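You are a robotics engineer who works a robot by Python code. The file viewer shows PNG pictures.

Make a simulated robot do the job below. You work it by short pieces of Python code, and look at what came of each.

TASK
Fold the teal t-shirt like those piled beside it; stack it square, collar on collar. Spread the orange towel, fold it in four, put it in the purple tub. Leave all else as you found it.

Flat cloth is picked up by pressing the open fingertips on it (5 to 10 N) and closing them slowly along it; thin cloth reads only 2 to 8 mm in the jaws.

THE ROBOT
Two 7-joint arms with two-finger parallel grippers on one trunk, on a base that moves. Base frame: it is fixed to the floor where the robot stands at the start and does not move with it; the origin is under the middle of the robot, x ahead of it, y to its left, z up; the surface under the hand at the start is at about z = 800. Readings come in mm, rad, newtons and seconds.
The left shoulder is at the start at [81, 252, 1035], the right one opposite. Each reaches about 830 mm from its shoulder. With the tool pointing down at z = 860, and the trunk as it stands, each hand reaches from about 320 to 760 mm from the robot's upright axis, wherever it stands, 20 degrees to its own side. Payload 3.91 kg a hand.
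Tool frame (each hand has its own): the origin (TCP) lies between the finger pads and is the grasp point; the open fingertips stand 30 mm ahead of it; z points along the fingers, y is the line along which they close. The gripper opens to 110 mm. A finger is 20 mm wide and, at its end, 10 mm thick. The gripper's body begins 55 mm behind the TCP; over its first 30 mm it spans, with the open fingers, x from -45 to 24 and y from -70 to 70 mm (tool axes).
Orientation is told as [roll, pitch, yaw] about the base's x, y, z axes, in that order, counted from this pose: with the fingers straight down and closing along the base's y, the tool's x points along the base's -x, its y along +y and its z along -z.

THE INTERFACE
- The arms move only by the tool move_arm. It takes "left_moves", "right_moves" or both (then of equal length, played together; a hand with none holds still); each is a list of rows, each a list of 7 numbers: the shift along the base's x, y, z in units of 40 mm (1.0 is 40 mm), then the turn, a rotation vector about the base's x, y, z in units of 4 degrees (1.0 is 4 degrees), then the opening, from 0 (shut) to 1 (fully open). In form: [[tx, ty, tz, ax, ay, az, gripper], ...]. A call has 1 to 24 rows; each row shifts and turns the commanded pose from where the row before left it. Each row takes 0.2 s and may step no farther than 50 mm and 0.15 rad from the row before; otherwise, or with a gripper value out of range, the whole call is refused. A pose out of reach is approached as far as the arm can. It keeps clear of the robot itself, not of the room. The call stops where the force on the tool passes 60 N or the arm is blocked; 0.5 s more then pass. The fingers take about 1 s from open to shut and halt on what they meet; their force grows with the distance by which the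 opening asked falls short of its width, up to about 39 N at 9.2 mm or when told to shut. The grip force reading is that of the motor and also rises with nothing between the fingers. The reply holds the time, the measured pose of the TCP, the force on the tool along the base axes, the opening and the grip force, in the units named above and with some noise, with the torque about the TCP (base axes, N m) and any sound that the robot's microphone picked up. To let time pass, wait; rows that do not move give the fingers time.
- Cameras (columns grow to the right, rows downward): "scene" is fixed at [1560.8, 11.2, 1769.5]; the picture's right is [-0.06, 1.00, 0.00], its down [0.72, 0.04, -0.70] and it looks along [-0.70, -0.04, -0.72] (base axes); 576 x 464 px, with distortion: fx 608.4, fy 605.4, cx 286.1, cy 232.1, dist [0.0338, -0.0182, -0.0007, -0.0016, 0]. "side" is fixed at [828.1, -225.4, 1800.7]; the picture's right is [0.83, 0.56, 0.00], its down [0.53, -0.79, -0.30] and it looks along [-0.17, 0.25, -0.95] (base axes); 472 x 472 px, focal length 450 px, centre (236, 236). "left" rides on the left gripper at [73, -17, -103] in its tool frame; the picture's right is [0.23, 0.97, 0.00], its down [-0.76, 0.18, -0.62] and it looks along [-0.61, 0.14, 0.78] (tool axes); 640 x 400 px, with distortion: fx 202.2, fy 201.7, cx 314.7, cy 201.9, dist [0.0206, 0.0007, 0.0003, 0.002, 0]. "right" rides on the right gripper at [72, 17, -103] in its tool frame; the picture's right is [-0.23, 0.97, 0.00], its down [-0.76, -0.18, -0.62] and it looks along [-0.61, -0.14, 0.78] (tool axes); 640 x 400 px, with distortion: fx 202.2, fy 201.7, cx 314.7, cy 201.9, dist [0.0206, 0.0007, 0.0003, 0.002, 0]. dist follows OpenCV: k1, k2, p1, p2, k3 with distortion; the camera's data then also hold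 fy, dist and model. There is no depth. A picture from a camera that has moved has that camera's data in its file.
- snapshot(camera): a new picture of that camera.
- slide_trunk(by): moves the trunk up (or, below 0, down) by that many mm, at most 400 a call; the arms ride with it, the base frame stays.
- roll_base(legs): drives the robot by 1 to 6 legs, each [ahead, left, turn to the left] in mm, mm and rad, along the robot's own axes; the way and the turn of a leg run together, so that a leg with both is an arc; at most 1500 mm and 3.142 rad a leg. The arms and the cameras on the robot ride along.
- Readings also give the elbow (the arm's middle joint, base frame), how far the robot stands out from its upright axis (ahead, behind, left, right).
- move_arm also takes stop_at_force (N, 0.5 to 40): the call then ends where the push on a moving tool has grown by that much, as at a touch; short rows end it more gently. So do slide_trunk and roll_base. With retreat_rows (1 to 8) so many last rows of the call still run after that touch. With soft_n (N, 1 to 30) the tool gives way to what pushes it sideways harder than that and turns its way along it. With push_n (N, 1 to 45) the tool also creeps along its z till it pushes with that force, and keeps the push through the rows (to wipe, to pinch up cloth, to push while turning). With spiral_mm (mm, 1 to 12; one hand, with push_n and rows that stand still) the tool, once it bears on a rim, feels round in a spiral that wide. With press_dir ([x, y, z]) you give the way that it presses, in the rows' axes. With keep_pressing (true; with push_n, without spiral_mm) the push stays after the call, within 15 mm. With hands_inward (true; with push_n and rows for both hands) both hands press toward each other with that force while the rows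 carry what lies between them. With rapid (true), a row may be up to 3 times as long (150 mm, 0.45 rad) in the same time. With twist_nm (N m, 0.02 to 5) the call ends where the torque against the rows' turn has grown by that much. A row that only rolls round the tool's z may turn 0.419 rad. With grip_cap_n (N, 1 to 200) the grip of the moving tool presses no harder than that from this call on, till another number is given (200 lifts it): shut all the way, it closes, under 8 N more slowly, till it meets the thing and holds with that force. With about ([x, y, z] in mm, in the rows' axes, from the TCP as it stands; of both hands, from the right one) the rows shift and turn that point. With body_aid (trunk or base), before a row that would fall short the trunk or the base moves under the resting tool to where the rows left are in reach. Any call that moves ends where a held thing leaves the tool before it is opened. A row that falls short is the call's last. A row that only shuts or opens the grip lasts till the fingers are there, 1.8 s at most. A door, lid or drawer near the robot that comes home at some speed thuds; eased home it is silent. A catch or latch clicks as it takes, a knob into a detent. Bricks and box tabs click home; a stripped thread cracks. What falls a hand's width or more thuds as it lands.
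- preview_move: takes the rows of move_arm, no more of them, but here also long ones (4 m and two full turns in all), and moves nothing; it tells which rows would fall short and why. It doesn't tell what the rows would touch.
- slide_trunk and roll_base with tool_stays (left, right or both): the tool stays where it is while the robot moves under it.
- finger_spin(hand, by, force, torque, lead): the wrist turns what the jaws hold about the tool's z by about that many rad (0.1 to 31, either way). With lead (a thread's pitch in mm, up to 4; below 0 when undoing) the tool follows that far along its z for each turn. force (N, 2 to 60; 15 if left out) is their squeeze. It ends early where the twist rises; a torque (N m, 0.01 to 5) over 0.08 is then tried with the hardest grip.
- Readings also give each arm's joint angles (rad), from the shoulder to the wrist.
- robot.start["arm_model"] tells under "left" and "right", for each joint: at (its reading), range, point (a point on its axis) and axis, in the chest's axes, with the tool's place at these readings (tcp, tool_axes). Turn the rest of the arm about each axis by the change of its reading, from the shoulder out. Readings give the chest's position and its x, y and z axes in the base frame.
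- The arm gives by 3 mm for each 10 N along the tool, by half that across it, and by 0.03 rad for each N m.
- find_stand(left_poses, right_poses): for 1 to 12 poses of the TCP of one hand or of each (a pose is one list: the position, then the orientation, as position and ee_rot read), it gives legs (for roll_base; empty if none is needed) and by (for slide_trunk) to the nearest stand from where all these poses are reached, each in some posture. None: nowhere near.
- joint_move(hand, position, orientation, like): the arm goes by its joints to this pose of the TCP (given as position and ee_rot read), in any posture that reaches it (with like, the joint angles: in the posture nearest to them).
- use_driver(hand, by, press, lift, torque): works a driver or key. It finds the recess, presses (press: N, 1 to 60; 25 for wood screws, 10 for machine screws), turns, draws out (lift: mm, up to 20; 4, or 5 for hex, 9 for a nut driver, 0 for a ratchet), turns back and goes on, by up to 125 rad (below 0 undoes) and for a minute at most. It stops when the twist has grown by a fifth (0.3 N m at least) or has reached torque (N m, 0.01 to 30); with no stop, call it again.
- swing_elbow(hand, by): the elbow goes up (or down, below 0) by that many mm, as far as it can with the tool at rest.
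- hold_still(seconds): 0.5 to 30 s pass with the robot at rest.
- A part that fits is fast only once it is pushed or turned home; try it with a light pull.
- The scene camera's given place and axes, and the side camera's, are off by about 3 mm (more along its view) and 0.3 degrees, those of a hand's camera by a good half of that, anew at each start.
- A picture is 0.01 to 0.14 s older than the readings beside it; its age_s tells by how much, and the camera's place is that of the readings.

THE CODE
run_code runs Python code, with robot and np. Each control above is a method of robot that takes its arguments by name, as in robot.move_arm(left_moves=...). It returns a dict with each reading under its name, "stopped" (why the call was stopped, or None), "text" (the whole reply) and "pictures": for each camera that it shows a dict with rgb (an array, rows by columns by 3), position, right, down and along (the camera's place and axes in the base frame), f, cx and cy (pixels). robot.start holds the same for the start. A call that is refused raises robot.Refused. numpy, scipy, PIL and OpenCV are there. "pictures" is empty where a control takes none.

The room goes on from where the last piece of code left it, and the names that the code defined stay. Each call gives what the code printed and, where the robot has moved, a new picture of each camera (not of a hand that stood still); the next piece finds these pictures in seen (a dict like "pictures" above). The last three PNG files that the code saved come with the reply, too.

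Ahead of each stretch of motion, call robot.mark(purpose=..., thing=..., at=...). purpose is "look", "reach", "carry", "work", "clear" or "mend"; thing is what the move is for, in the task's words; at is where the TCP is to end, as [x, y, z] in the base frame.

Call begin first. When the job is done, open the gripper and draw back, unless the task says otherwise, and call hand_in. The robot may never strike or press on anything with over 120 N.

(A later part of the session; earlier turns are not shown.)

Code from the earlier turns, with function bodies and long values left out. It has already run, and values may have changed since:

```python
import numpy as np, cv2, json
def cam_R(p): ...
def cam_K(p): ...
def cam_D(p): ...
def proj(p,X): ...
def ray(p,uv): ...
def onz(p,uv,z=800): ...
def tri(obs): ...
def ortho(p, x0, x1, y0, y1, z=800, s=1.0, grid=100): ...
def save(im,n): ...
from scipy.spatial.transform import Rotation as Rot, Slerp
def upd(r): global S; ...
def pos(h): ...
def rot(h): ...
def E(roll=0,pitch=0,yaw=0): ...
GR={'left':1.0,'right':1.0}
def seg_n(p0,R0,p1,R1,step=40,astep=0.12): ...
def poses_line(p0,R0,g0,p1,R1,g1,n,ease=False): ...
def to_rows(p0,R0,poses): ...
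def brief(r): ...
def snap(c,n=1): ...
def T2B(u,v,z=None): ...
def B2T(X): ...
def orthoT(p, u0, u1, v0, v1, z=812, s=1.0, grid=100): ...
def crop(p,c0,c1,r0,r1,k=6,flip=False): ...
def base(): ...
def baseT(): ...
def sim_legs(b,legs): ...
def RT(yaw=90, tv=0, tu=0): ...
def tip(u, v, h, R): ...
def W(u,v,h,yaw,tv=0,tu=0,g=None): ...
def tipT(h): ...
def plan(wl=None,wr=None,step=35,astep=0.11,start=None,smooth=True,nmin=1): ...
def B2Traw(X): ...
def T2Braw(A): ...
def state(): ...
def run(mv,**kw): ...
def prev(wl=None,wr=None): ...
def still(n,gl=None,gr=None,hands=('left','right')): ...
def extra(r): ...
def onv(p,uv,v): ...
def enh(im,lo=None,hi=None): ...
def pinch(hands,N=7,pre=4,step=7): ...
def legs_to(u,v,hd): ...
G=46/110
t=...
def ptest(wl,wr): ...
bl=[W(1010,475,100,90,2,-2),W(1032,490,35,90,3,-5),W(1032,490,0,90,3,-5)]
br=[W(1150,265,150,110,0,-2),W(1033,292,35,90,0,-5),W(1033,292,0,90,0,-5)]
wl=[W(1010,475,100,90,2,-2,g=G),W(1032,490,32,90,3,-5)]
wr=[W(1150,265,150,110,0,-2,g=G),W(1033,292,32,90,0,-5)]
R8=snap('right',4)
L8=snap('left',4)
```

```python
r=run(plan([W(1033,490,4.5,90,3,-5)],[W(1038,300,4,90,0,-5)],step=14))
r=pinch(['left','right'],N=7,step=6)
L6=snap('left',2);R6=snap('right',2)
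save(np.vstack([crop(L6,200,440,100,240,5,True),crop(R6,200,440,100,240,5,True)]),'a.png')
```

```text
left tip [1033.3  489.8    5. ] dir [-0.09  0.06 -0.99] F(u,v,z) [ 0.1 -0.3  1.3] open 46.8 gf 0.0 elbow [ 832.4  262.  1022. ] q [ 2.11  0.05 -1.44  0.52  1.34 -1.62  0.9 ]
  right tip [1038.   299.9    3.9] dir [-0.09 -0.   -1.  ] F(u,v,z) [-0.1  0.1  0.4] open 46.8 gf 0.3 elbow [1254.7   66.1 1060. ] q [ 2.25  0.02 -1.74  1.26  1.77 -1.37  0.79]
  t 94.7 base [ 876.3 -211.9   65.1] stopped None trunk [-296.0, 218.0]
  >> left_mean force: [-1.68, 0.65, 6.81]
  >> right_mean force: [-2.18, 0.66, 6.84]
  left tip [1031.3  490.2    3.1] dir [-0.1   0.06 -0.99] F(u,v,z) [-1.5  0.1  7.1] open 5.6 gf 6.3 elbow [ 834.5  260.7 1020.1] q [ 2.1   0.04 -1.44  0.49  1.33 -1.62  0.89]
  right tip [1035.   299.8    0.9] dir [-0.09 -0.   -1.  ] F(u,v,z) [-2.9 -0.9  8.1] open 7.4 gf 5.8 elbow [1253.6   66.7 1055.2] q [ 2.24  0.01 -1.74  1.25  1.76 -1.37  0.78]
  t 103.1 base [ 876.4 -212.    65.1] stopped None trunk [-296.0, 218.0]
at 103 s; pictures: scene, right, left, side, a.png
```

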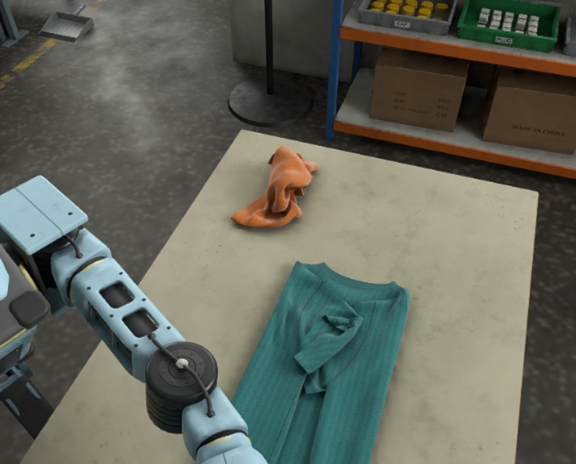

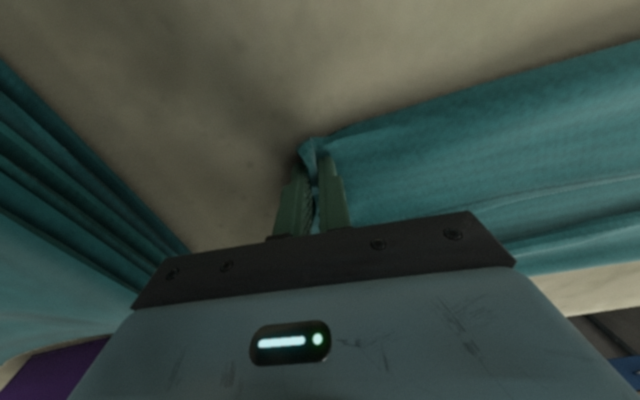

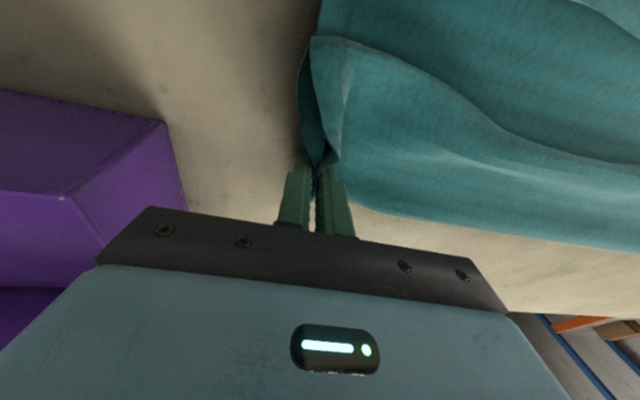

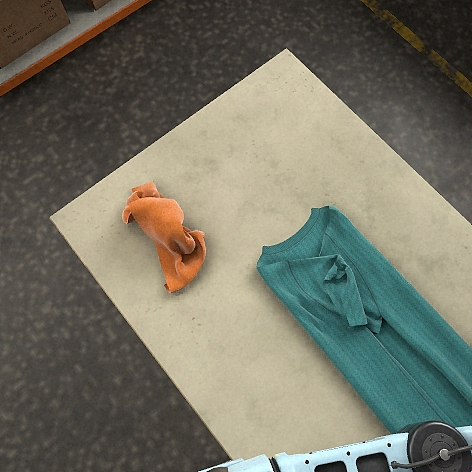

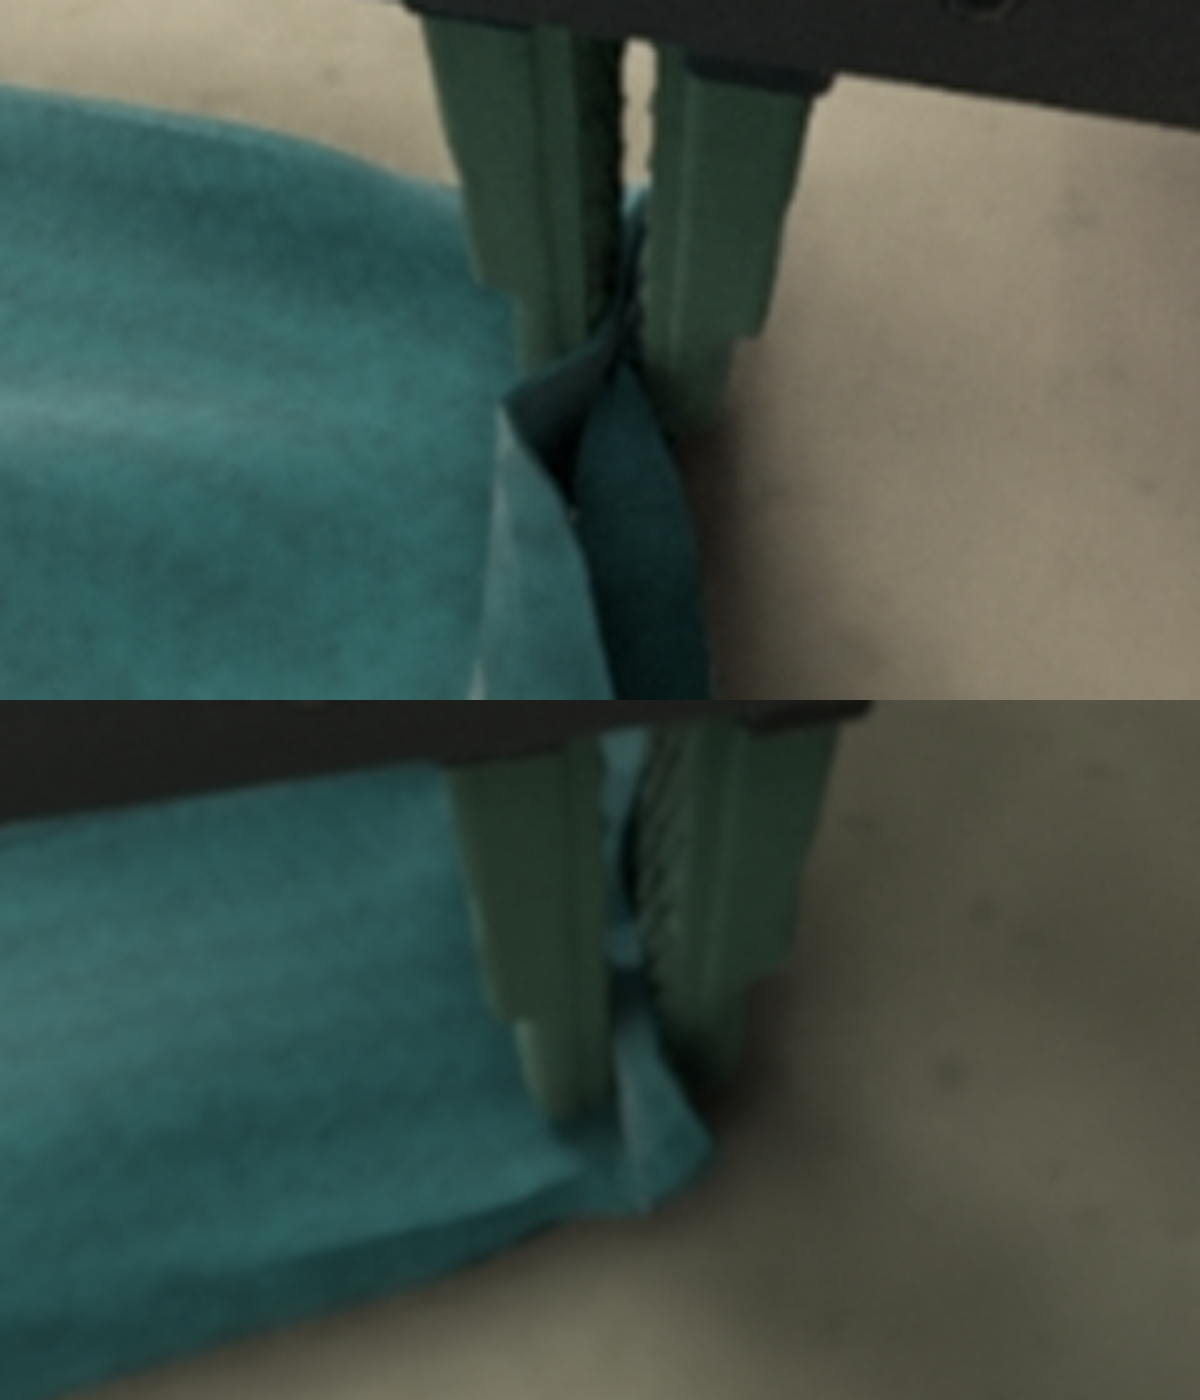

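```python
robot.mark(purpose='work',thing='teal t-shirt: fold the hem up to the collar',at=tip(398,495,25,RT(90)).tolist())
r=run(plan([W(1028,491,22,90,3,-5),W(1010,492,70,90,4,-5)],[W(1031,300,22,90,0,-5),W(1013,300,70,90,2,-7)],step=16))
```

```text
left tip [1011.2  491.9   66.2] dir [-0.09  0.07 -0.99] F(u,v,z) [-0.4 -0.   0.2] open 3.2 gf 39.1 elbow [ 797.7  277.3 1047. ] q [ 2.18  0.16 -1.39  0.69  1.33 -1.74  0.94]
  right tip [1015.5  300.4   65.3] dir [-0.11  0.03 -0.99] F(u,v,z) [-0.2  0.2 -0.8] open 3.6 gf 38.7 elbow [1247.9   65.1 1089. ] q [ 2.33  0.   -1.67  1.28  1.82 -1.43  0.83]
  t 104.8 base [ 876.3 -211.9   65.1] stopped None trunk [-296.0, 218.0]
at 105 s; pictures: scene, right, left, side
```

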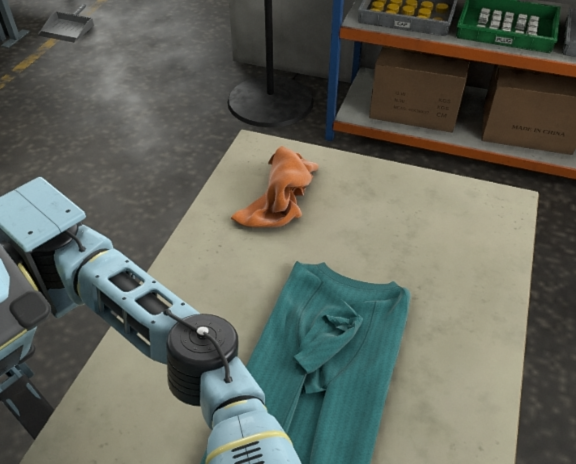

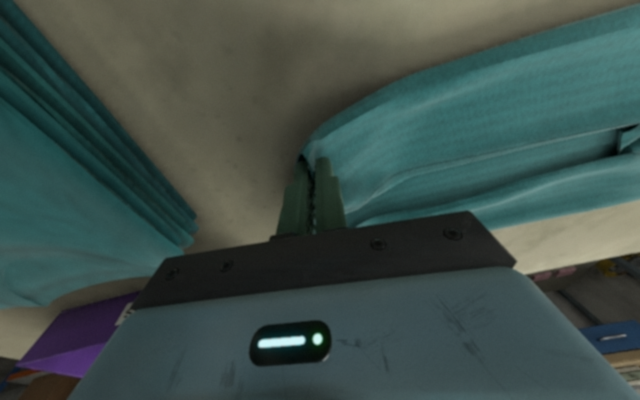

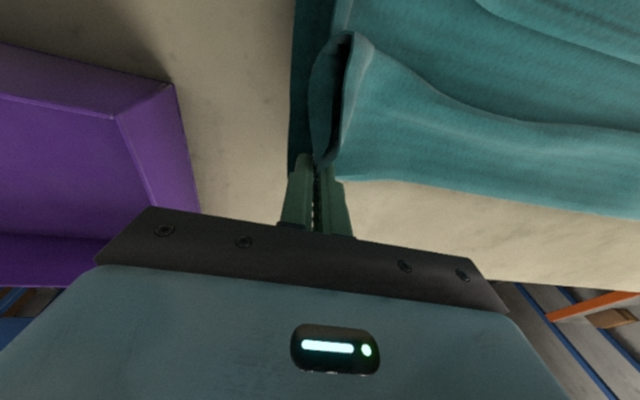

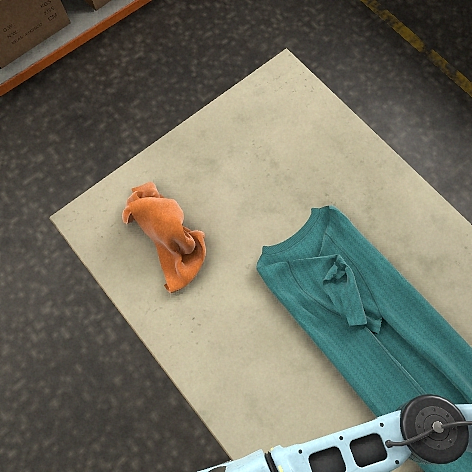

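```python
L6=snap('left',4);R6=snap('right',4)
save(np.hstack([enh(crop(L6,250,420,0,240,4),5,150),enh(crop(R6,250,420,0,240,4),5,130)]),'a.png')
```

```text
at 105 s; pictures: a.png
```

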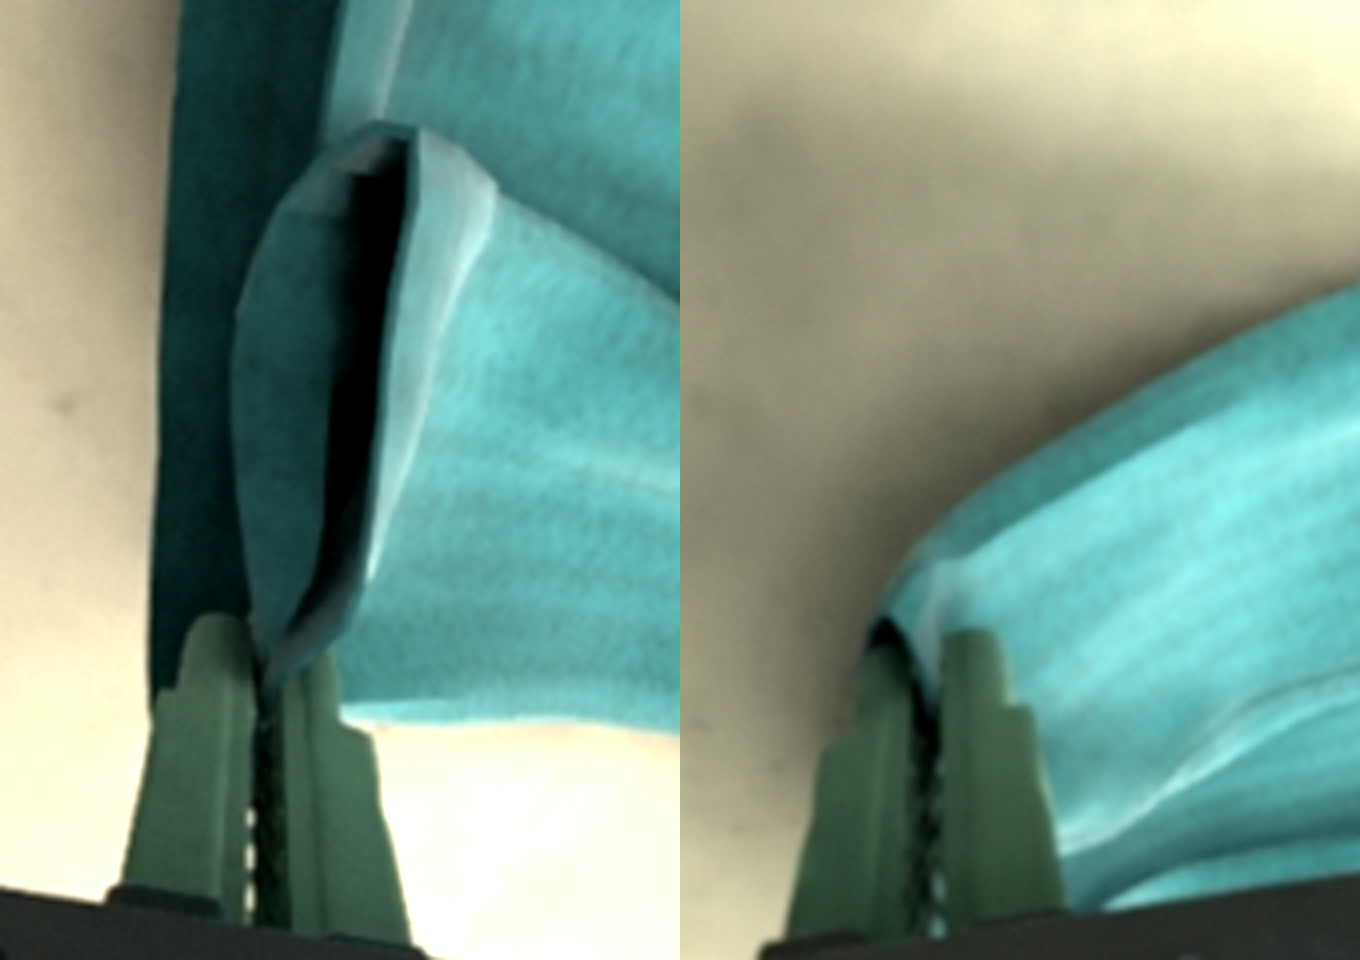

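```python
wl=[W(990,493,120,90,5,-3),W(965,494,160,90,6,0)]
wr=[W(992,300,120,90,5,-10),W(966,300,160,90,8,-12)]
print(ptest(wl+[W(915,498,95,90,6,0),W(865,502,22,90,6,0)],wr+[W(915,304,95,90,12,-18),W(865,308,22,90,14,-22)]))
r=run(plan(wl,wr,step=22))
b=baseT(); lg=legs_to(b[0]-455,b[1],b[2]); print(lg)
r=upd(robot.roll_base(legs=lg)); extra(r); state()
SD=snap('side',3)
save(orthoT(SD,300,900,150,650,z=804,s=1.6,grid=50),'a.png')
```

```text
every row is in reach;
  left tip [964.8 494.1 159.8] dir [ 0.01  0.1  -0.99] F(u,v,z) [-0.1 -0.1  0.4] open 3.2 gf 39.0 elbow [ 730.5  291.5 1085.1] q [ 2.3   0.36 -1.33  0.94  1.42 -1.82  0.99]
  right tip [965.7 299.6 160.6] dir [-0.2   0.14 -0.97] F(u,v,z) [ 0.2 -0.2 -1.5] open 3.6 gf 38.7 elbow [1233.2   58.9 1132.1] q [ 2.46 -0.03 -1.53  1.28  1.87 -1.43  0.9 ]
  t 106.8 base [ 876.3 -211.9   65.1] stopped None trunk [-296.0, 218.0]
[[-191.2380354811528, 412.8595569746562, 0.0]]
  left tip [505.  495.  159.6] dir [ 0.01  0.1  -0.99] F(u,v,z) [-0.1 -0.4  0.1] open 3.2 gf 38.3 elbow [ 271.1  292.3 1085.1] q [ 2.3   0.36 -1.33  0.94  1.42 -1.82  0.99]
  right tip [505.8 300.8 160.5] dir [-0.2   0.14 -0.97] F(u,v,z) [ 0.4 -0.1 -1. ] open 3.6 gf 38.6 elbow [ 773.4   60.5 1131.2] q [ 2.46 -0.04 -1.53  1.28  1.87 -1.43  0.9 ]
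  t 110.8 base [ 411.8 -212.8   65.1] stopped None trunk [-295.0, 220.0]
at 111 s; pictures: scene, right, left, side, a.png
```

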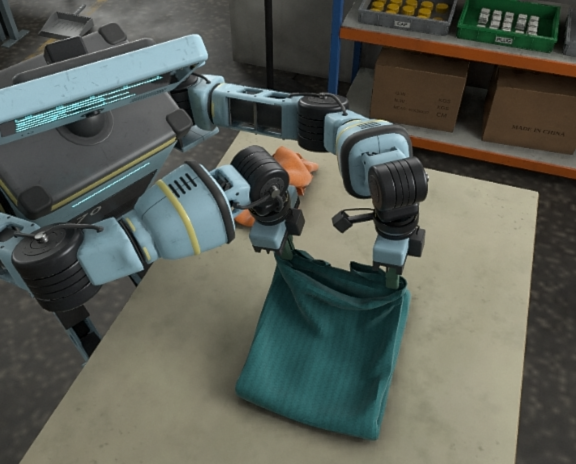

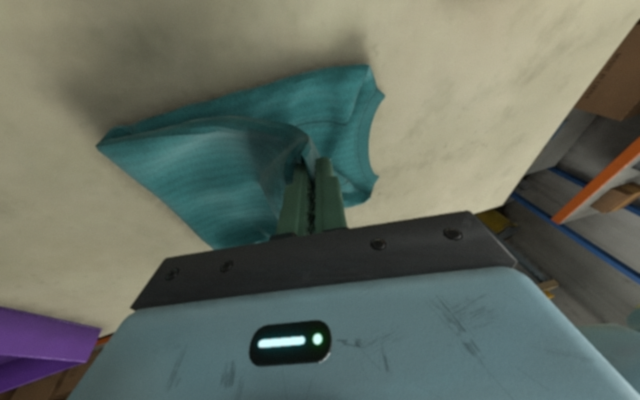

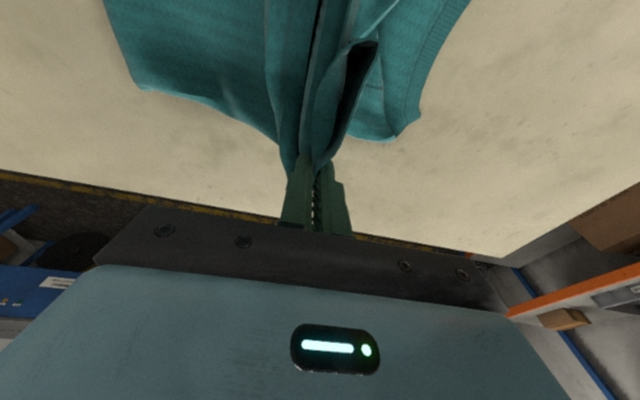

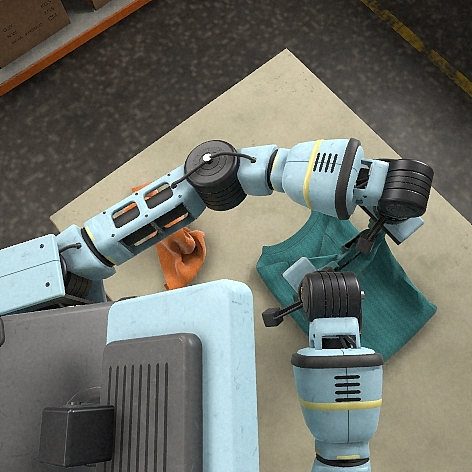

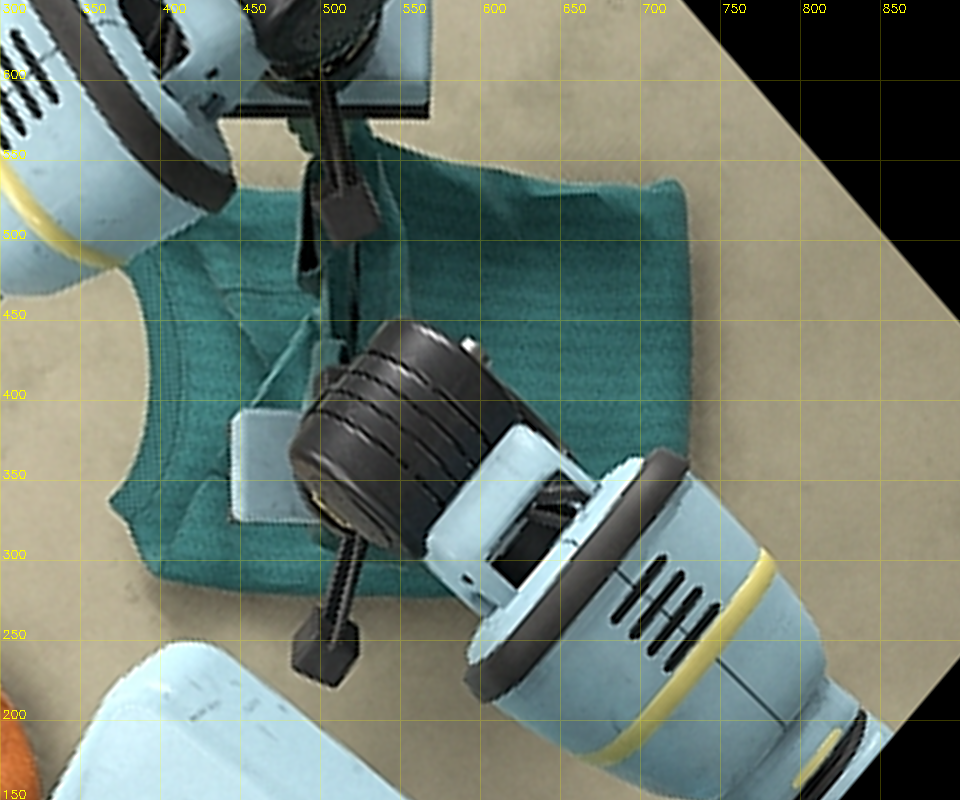

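```python
wl=[W(460,499,105,90,6,0),W(420,503,45,90,6,0)]
wr=[W(460,305,105,90,12,-17),W(420,309,45,90,14,-21)]
print(ptest(wl+[W(395,503,22,90,6,0)],wr+[W(395,309,22,90,14,-24)]))
r=run(plan(wl,wr,step=20))
SD=snap('side',3);SC=snap('scene',3);L6=snap('left',3);R6=snap('right',3)
save(np.hstack([orthoT(SD,330,770,220,600,z=810,s=1.5,grid=50),orthoT(SC,330,770,220,600,z=810,s=1.5,grid=50)]),'a.png')
```

```text
every row is in reach;
  left tip [421.4 503.   44.7] dir [ 0.    0.1  -0.99] F(u,v,z) [ 0.3 -0.3  0.4] open 3.2 gf 38.6 elbow [ 176.4  296.7 1021. ] q [ 2.1   0.65 -1.36  1.26  1.38 -1.66  1.02]
  right tip [421.5 309.2  44.6] dir [-0.36  0.23 -0.9 ] F(u,v,z) [ 0.4 -0.6 -1.2] open 3.6 gf 38.5 elbow [ 752.3   80.4 1058. ] q [ 2.25 -0.12 -1.64  1.37  1.65 -1.07  1.01]
  t 113.6 base [ 412.2 -212.8   65.1] stopped None trunk [-295.0, 220.0]
at 114 s; pictures: scene, right, left, side, a.png
```

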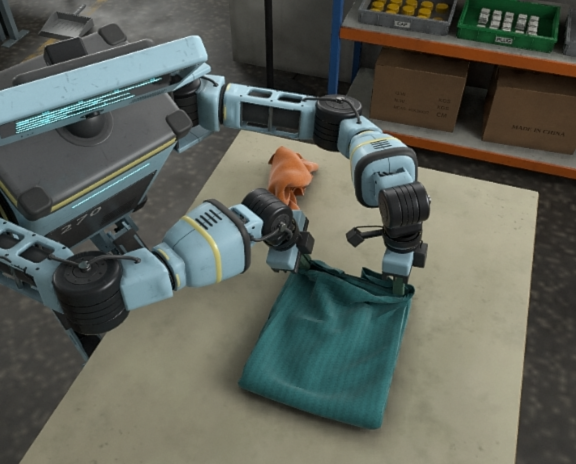

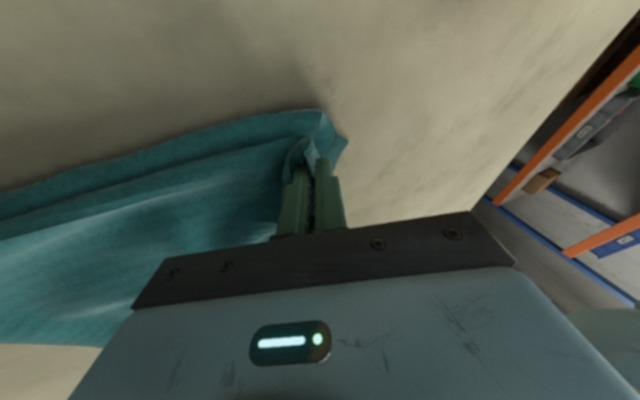

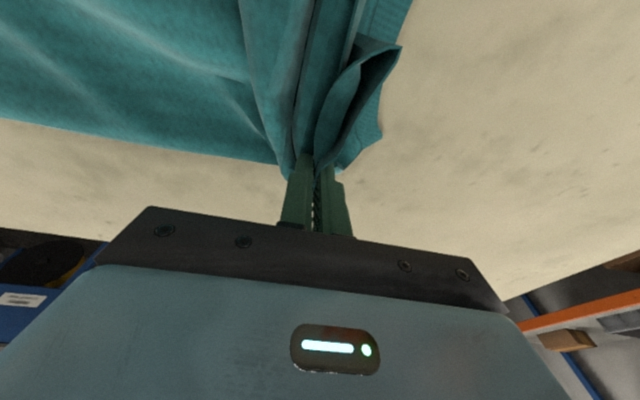

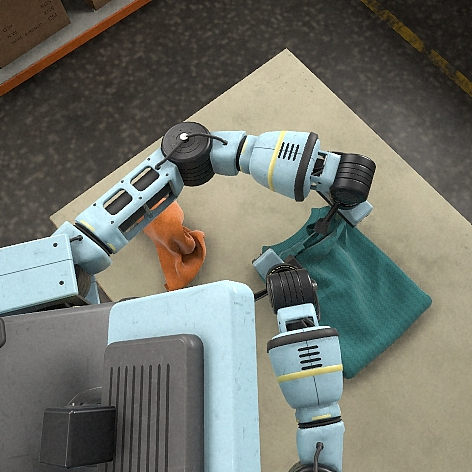

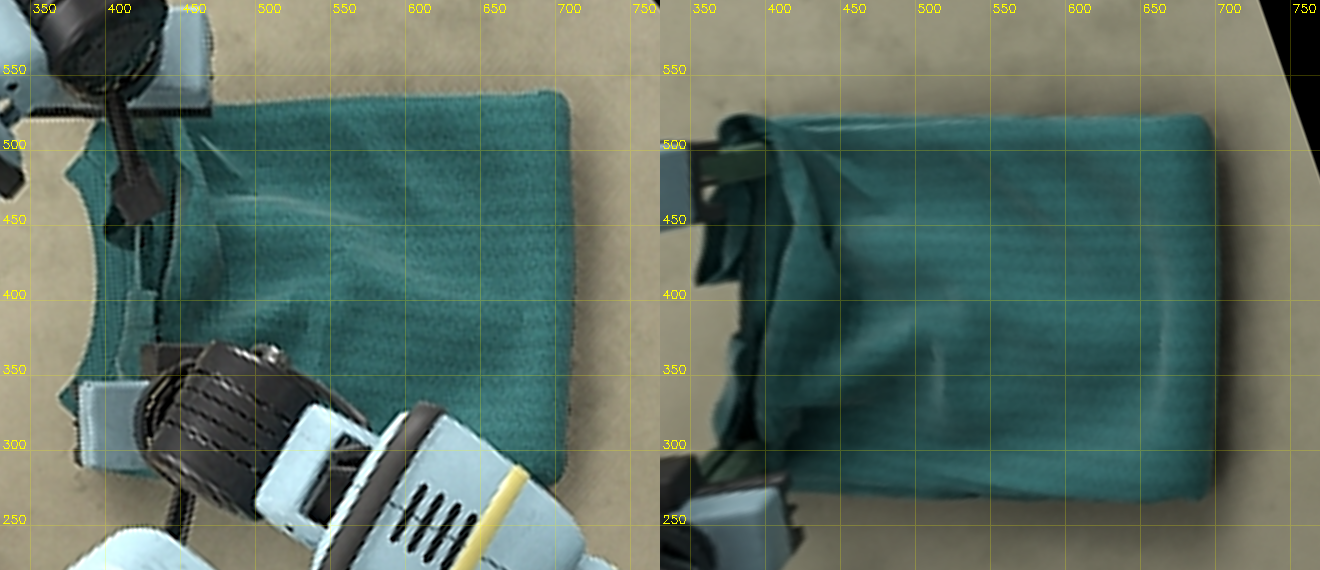

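```python
r=run(plan([W(413,504,21,90,6,0)],[W(413,309,23,90,14,-21)],step=12))
robot.mark(purpose='clear',thing='teal t-shirt, folded in half',at=tip(430,500,110,RT(90)).tolist())
r=run(plan([W(411,504,22,90,6,0,g=0.22),W(405,504,34,90,6,0,g=0.36),W(404,504,70,90,6,0,g=0.45),W(470,500,125,90,6,0,g=0.55)],
           [W(411,309,26,90,14,-21,g=0.22),W(407,309,38,90,14,-21,g=0.36),W(412,307,72,90,12,-20,g=0.45),W(480,300,125,90,7,-12,g=0.55)],step=20,nmin=9))
SD=snap('side',3);SC=snap('scene',3);L6=snap('left',3);R6=snap('right',3)
save(np.hstack([orthoT(SD,330,770,220,600,z=810,s=1.5,grid=50),orthoT(SC,330,770,220,600,z=810,s=1.5,grid=50)]),'a.png')
```

```text
left tip [413.  504.2  21.6] dir [-0.    0.11 -0.99] F(u,v,z) [ 0.9 -0.5  0.7] open 3.2 gf 38.9 elbow [ 169.5  295.  1010. ] q [ 2.06  0.68 -1.36  1.28  1.35 -1.62  1.01]
  right tip [412.6 308.7  23.3] dir [-0.36  0.23 -0.91] F(u,v,z) [-0.  -0.7 -0.8] open 3.6 gf 38.9 elbow [ 744.5   82.4 1046.1] q [ 2.21 -0.15 -1.66  1.35  1.61 -1.05  1.02]
  t 114.9 base [ 412.2 -212.8   65.1] stopped None trunk [-295.0, 220.0]
  left tip [469.4 499.6 124.5] dir [ 0.   0.1 -1. ] F(u,v,z) [ 0.  -0.1  0.3] open 59.0 gf 0.1 elbow [ 231.6  298.8 1062.1] q [ 2.23  0.49 -1.33  1.08  1.41 -1.79  1.  ]
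  right tip [480.2 299.8 125. ] dir [-0.21  0.12 -0.97] F(u,v,z) [ 0.1 -0.5 -1. ] open 61.6 gf 0.1 elbow [ 756.2   70.3 1113. ] q [ 2.41 -0.09 -1.56  1.27  1.84 -1.39  0.93]
  t 117.7 base [ 412.2 -212.8   65.1] stopped None trunk [-295.0, 220.0]
at 118 s; pictures: scene, right, left, side, a.png
```

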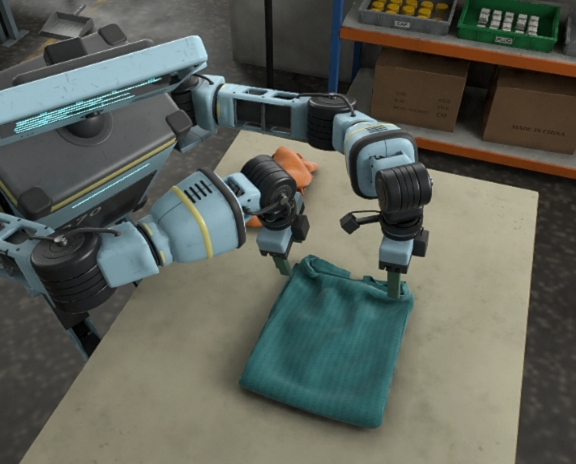

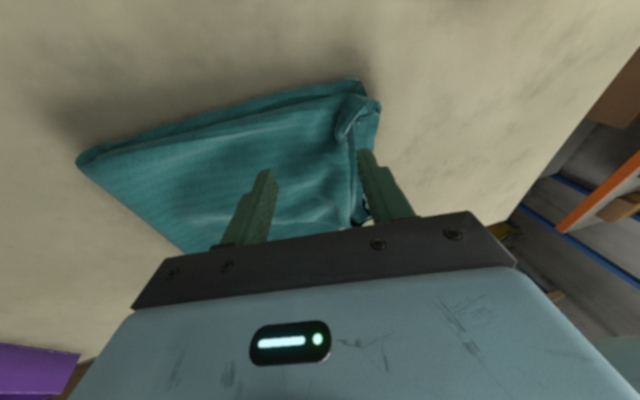

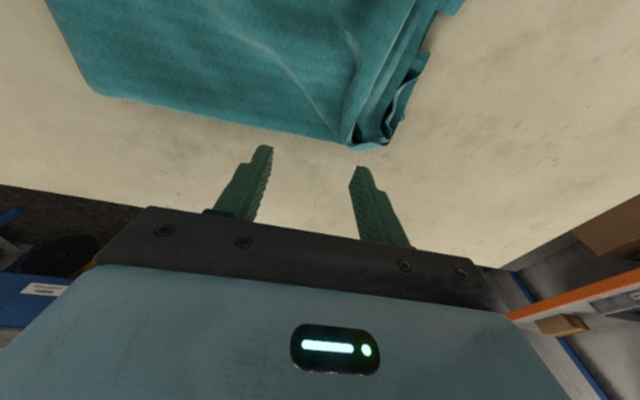

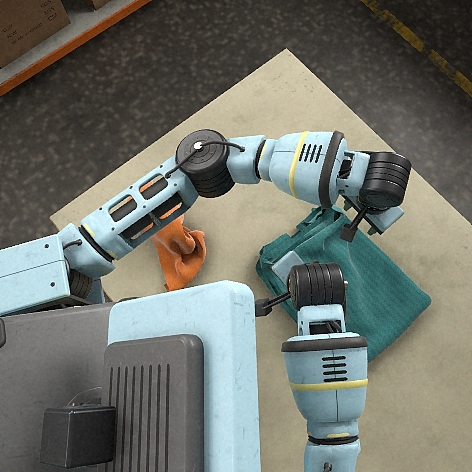

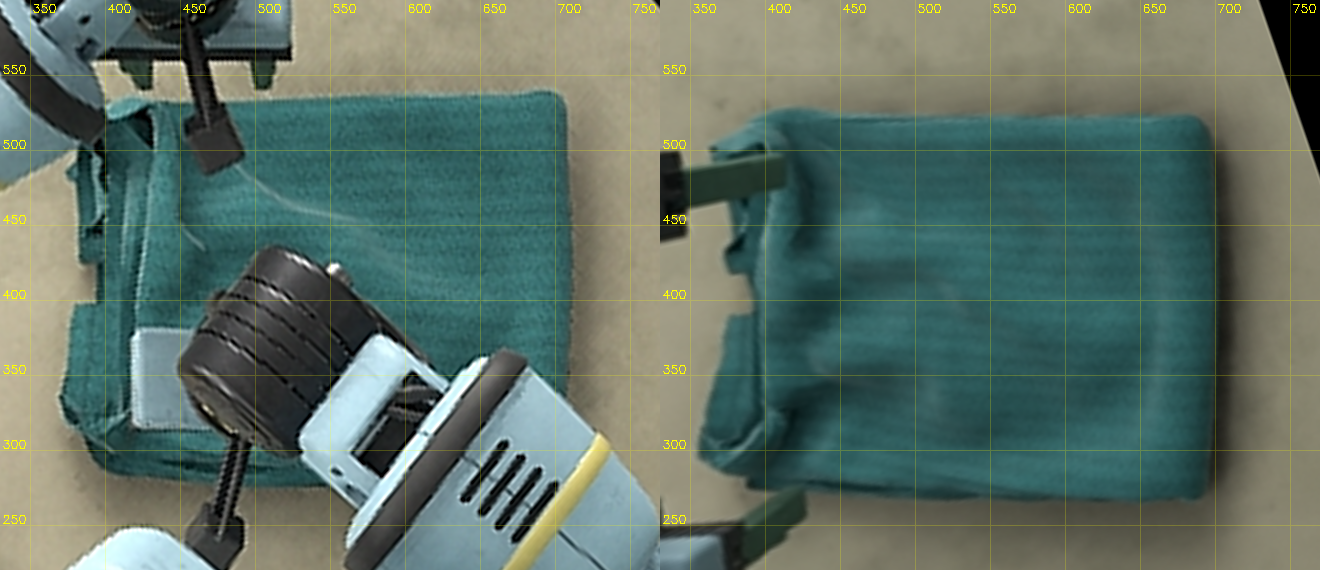

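```python
robot.mark(purpose='reach',thing='folded teal t-shirt, fold end',at=tip(693,497,0,RT(90,3,-12)).tolist())
b=baseT(); lg=legs_to(585,b[1],b[2])
r=upd(robot.roll_base(legs=lg)); extra(r); state()
G=44/110
wl=[W(680,497,85,90,4,-8,g=G),W(694,497,48,90,3,-12)]
wr=[W(684,310,85,90,2,-12,g=G),W(694,314,48,90,0,-12)]
t=ptest(wl+[W(694,497,3,90,3,-12)],wr+[W(694,314,3,90,0,-12)]); print(t)
if 'every' in t:
    r=run(plan(wl,wr,step=24))
    R8=snap('right',4);L8=snap('left',4)
    save(np.hstack([orthoT(L8,600,780,420,580,z=810,s=3.5,grid=20),orthoT(R8,600,780,240,400,z=810,s=3.5,grid=20)]),'a.png')
```

```text
left tip [640.9 500.7 124.5] dir [ 0.   0.1 -1. ] F(u,v,z) [0.  0.  0.5] open 59.0 gf 0.0 elbow [ 403.   299.1 1061.7] q [ 2.23  0.49 -1.33  1.08  1.41 -1.79  1.  ]
  right tip [651.6 300.5 124.9] dir [-0.21  0.12 -0.97] F(u,v,z) [ 0.1 -0.3 -0.9] open 61.6 gf 0.0 elbow [ 928.1   71.9 1113. ] q [ 2.41 -0.1  -1.56  1.27  1.84 -1.39  0.93]
  t 120.1 base [ 586.4 -216.1   65.3] stopped None trunk [-294.0, 220.0]
every row is in reach;
  left tip [693.8 496.4  47.7] dir [-0.21  0.05 -0.98] F(u,v,z) [-0.2  0.2  0.7] open 44.0 gf 0.0 elbow [ 510.5  279.6 1039.1] q [ 2.17  0.16 -1.44  0.67  1.3  -1.79  0.91]
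  right tip [694.4 314.   47.7] dir [-0.21 -0.   -0.98] F(u,v,z) [-0.1 -0.  -0.3] open 43.6 gf 0.0 elbow [ 938.    77.8 1065.9] q [ 2.27 -0.08 -1.64  1.15  1.84 -1.4   0.78]
  t 121.5 base [ 586.6 -216.1   65.3] stopped None trunk [-294.0, 220.0]
at 121 s; pictures: scene, right, left, side, a.png
```

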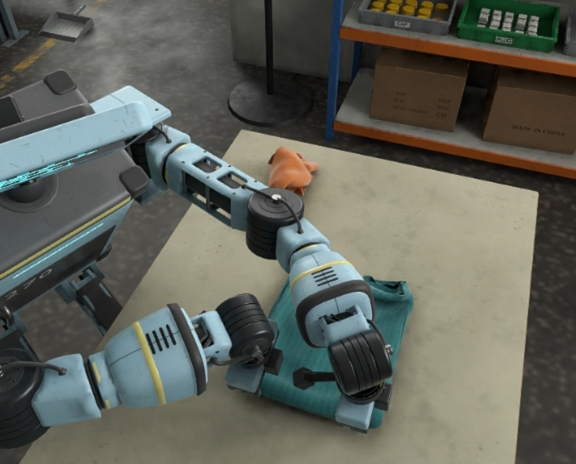

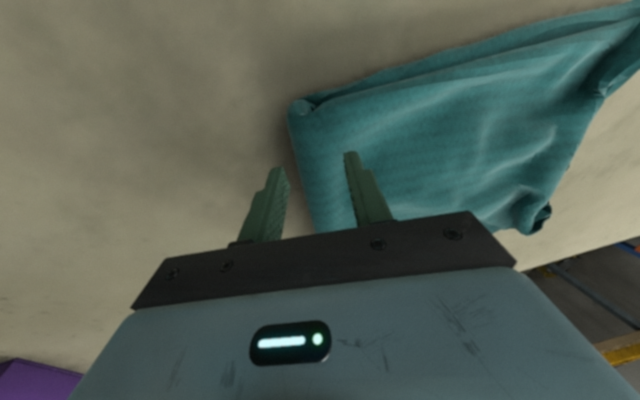

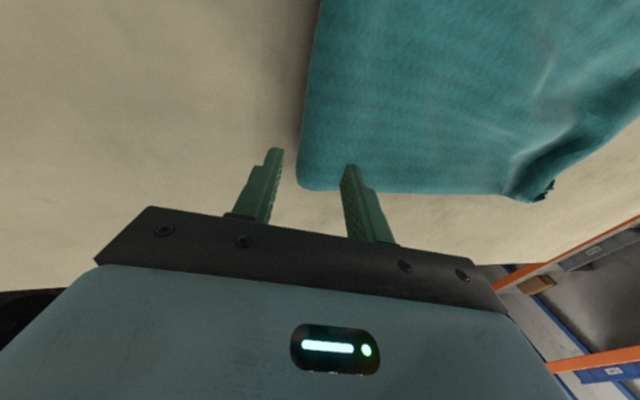

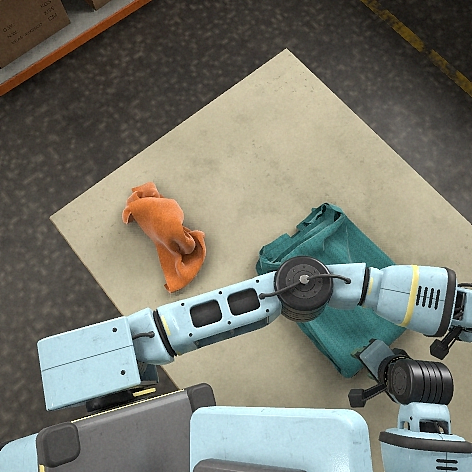

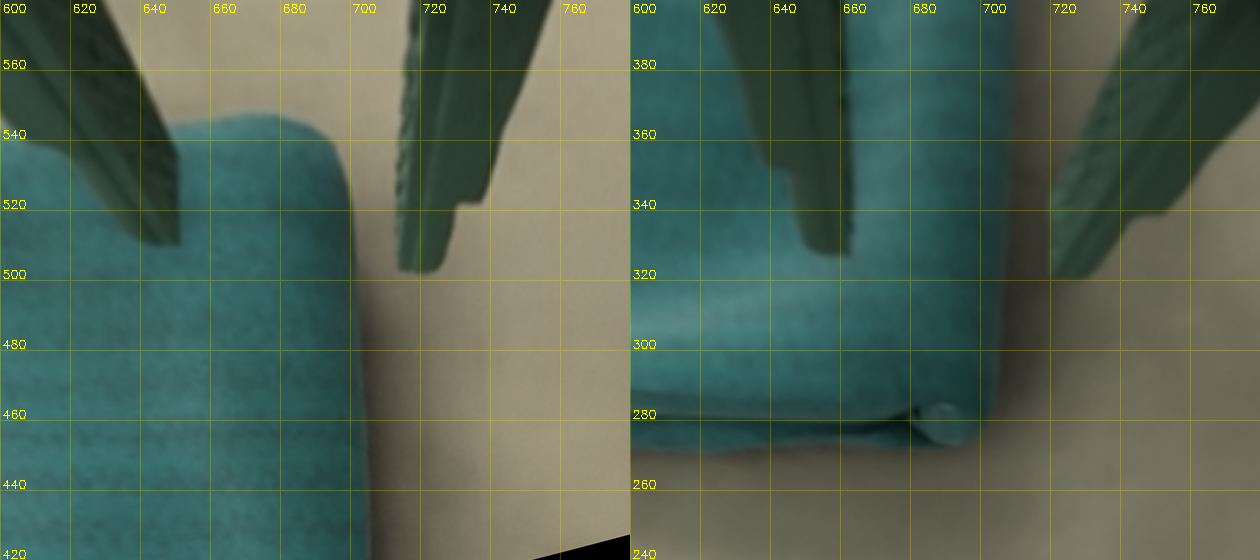

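```python
r=run(plan([W(687,498,10,90,3,-12)],[W(692,312,9,90,0,-12)],step=13))
r=pinch(['left','right'],N=6,step=8)
L6=snap('left',2);R6=snap('right',2)
save(np.vstack([enh(crop(L6,200,440,60,240,4),5,170),enh(crop(R6,200,440,60,240,4),5,140)]),'a.png')
```

```text
left tip [687.5 498.   10.7] dir [-0.2   0.05 -0.98] F(u,v,z) [-0.1  0.1  1.1] open 44.0 gf 0.9 elbow [ 503.8  280.6 1017.9] q [ 2.1   0.18 -1.44  0.69  1.28 -1.74  0.92]
  right tip [691.9 312.    9.3] dir [-0.21 -0.   -0.98] F(u,v,z) [ 0.2 -0.1  0.1] open 43.6 gf 0.0 elbow [ 938.5   79.1 1042.9] q [ 2.2  -0.08 -1.66  1.17  1.79 -1.35  0.79]
  t 122.5 base [ 586.6 -216.1   65.3] stopped None trunk [-294.0, 220.0]
  >> left_mean force: [-1.05, 0.47, 4.52]
  >> right_mean force: [-0.78, 0.27, 5.81]
  left tip [685.1 498.2   7.1] dir [-0.21  0.05 -0.98] F(u,v,z) [-1.6 -1.1  6.8] open 6.8 gf 33.7 elbow [ 502.5  281.5 1015.9] q [ 2.1   0.18 -1.44  0.7   1.27 -1.74  0.93]
  right tip [687.8 311.8   7.8] dir [-0.22  0.   -0.98] F(u,v,z) [-3.1  1.1  8.1] open 7.0 gf 34.1 elbow [ 937.8   78.7 1041. ] q [ 2.19 -0.08 -1.66  1.16  1.78 -1.34  0.78]
  t 125.4 base [ 586.6 -216.1   65.3] stopped None trunk [-294.0, 220.0]
at 126 s; pictures: scene, right, left, side, a.png
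```

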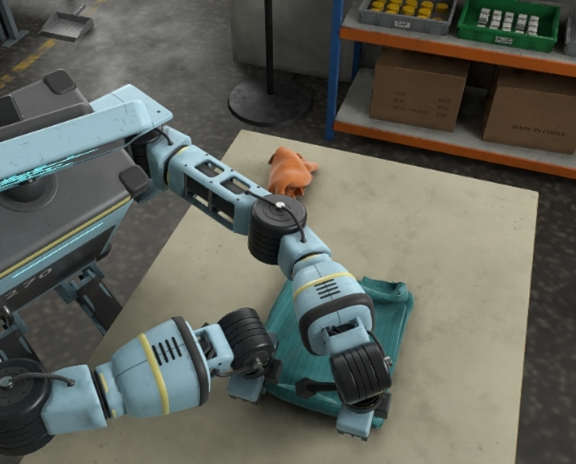

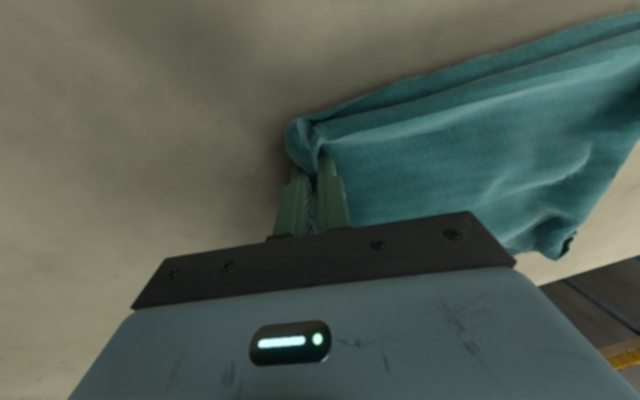

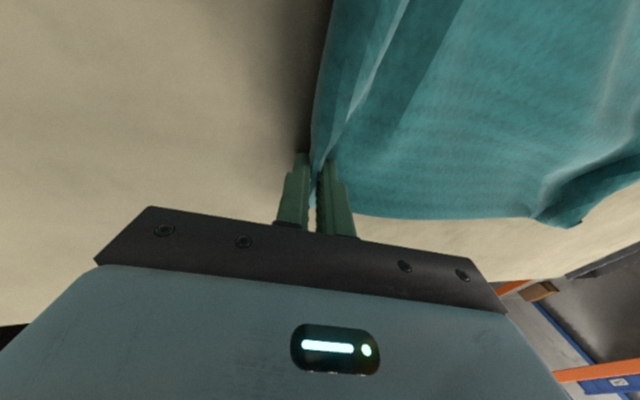

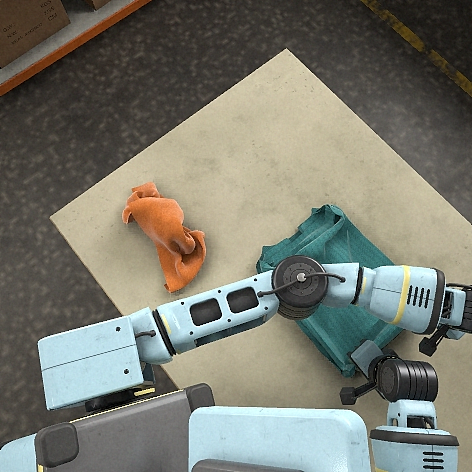

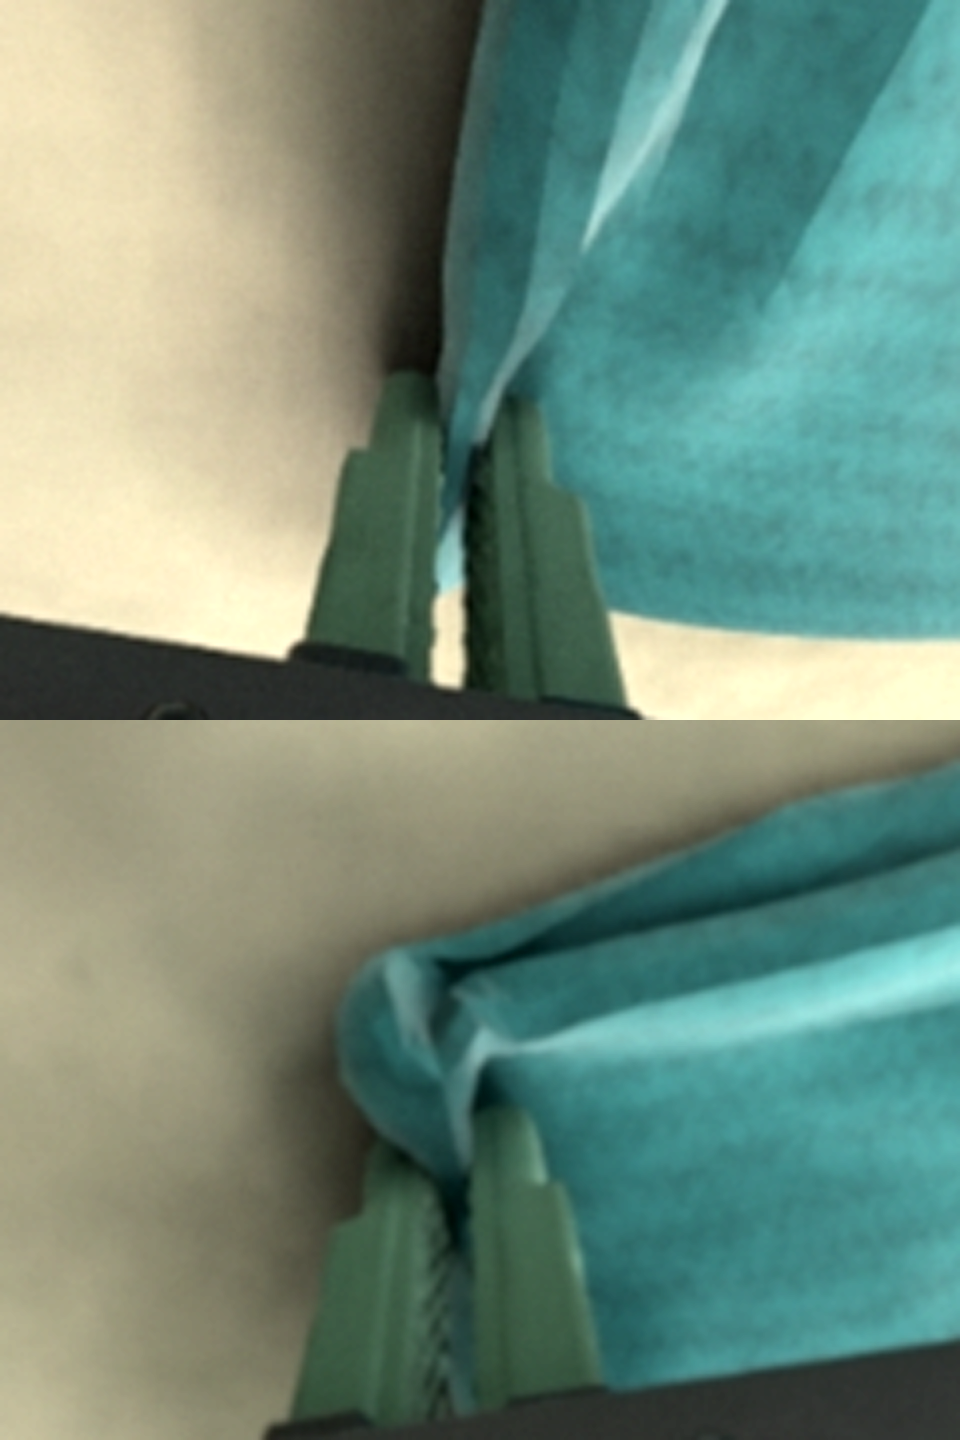

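```python
def Rz(d): return Rot.from_euler('z',d,degrees=True)
HS=93.5
def pair(u,v,h,phi,tu,tvl=0,tvr=0,g=None,hs=None):
    hs=HS if hs is None else hs
    s,c=np.sin(np.radians(phi)),np.cos(np.radians(phi))
    RL=Rz(phi)*RT(90,tvl,tu); RR=Rz(phi)*RT(90,tvr,tu)
    return (tip(u-s*hs,v+c*hs,h,RL),RL,g),(tip(u+s*hs,v-c*hs,h,RR),RR,g)
def both(L): 
    q=[pair(*a) if not isinstance(a,dict) else pair(**a) for a in L]; return [x[0] for x in q],[x[1] for x in q]
cands={'a':[(688,403,60,0,-10,5,3),(705,395,170,5,-2,12,10),(740,378,290,18,12,18,15),(790,355,380,40,30,12,10),(838,328,425,65.3,45,0,0)],
       'b':[(692,400,60,2,-10,5,3),(720,385,170,12,0,10,8),(760,360,290,28,15,12,10),(800,335,380,48,32,8,6),(825,300,425,65.3,45,0,0)]}
for k,L in cands.items(): print(k,ptest(*both(L)))
```

```text
a every row is in reach;
b every row is in reach;
at 126 s; pictures: scene, side
```

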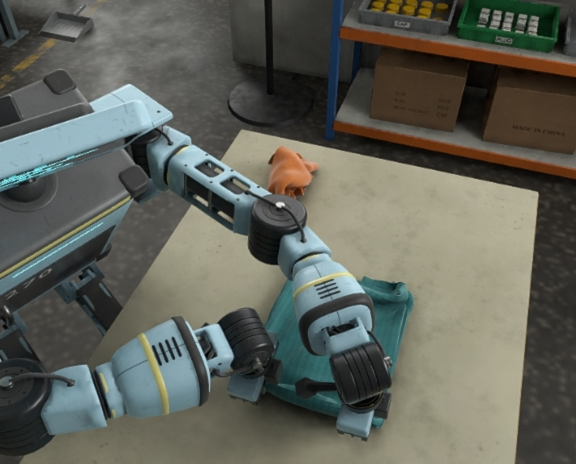

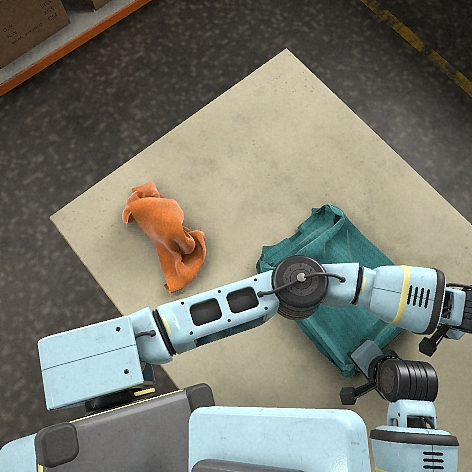

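```python
b=baseT(); hd=b[2]
def ahead(d): return b[0]+d*np.cos(np.radians(hd)),b[1]+d*np.sin(np.radians(hd))
La=[(686,404,60,0,-10,5,3),(695,398,170,3,-3,13,11),(720,384,290,14,10,20,17),(775,358,385,38,30,13,11),(*ahead(600),430,hd,45,0,0)]
Ld=[(*ahead(745),425,hd,62),(*ahead(740),365,hd,58),(*ahead(600),275,hd,45),(*ahead(480),160,hd,36),(*ahead(392),68,hd,30),(*ahead(365),75,hd,28)]
t=ptest(*both(La+Ld)); print(t)
robot.mark(purpose='carry',thing='folded teal t-shirt onto the pile',at=tip(1309,62,68,RT(180,30)).tolist())
if 'every' in t:
    r=run(plan(*both(La),step=28,astep=0.10))
```

```text
left : row 9, 10, 11 (row 9: joint 6, 7 at its end (1 is at the shoulder); short by 35.0 mm and 0.035 rad | right : row 10, 11 (row 10: joint 4 at its end (1 is at the shoulder); short by 9.0 mm and 0.0 rad
at 126 s; pictures: scene, side
```

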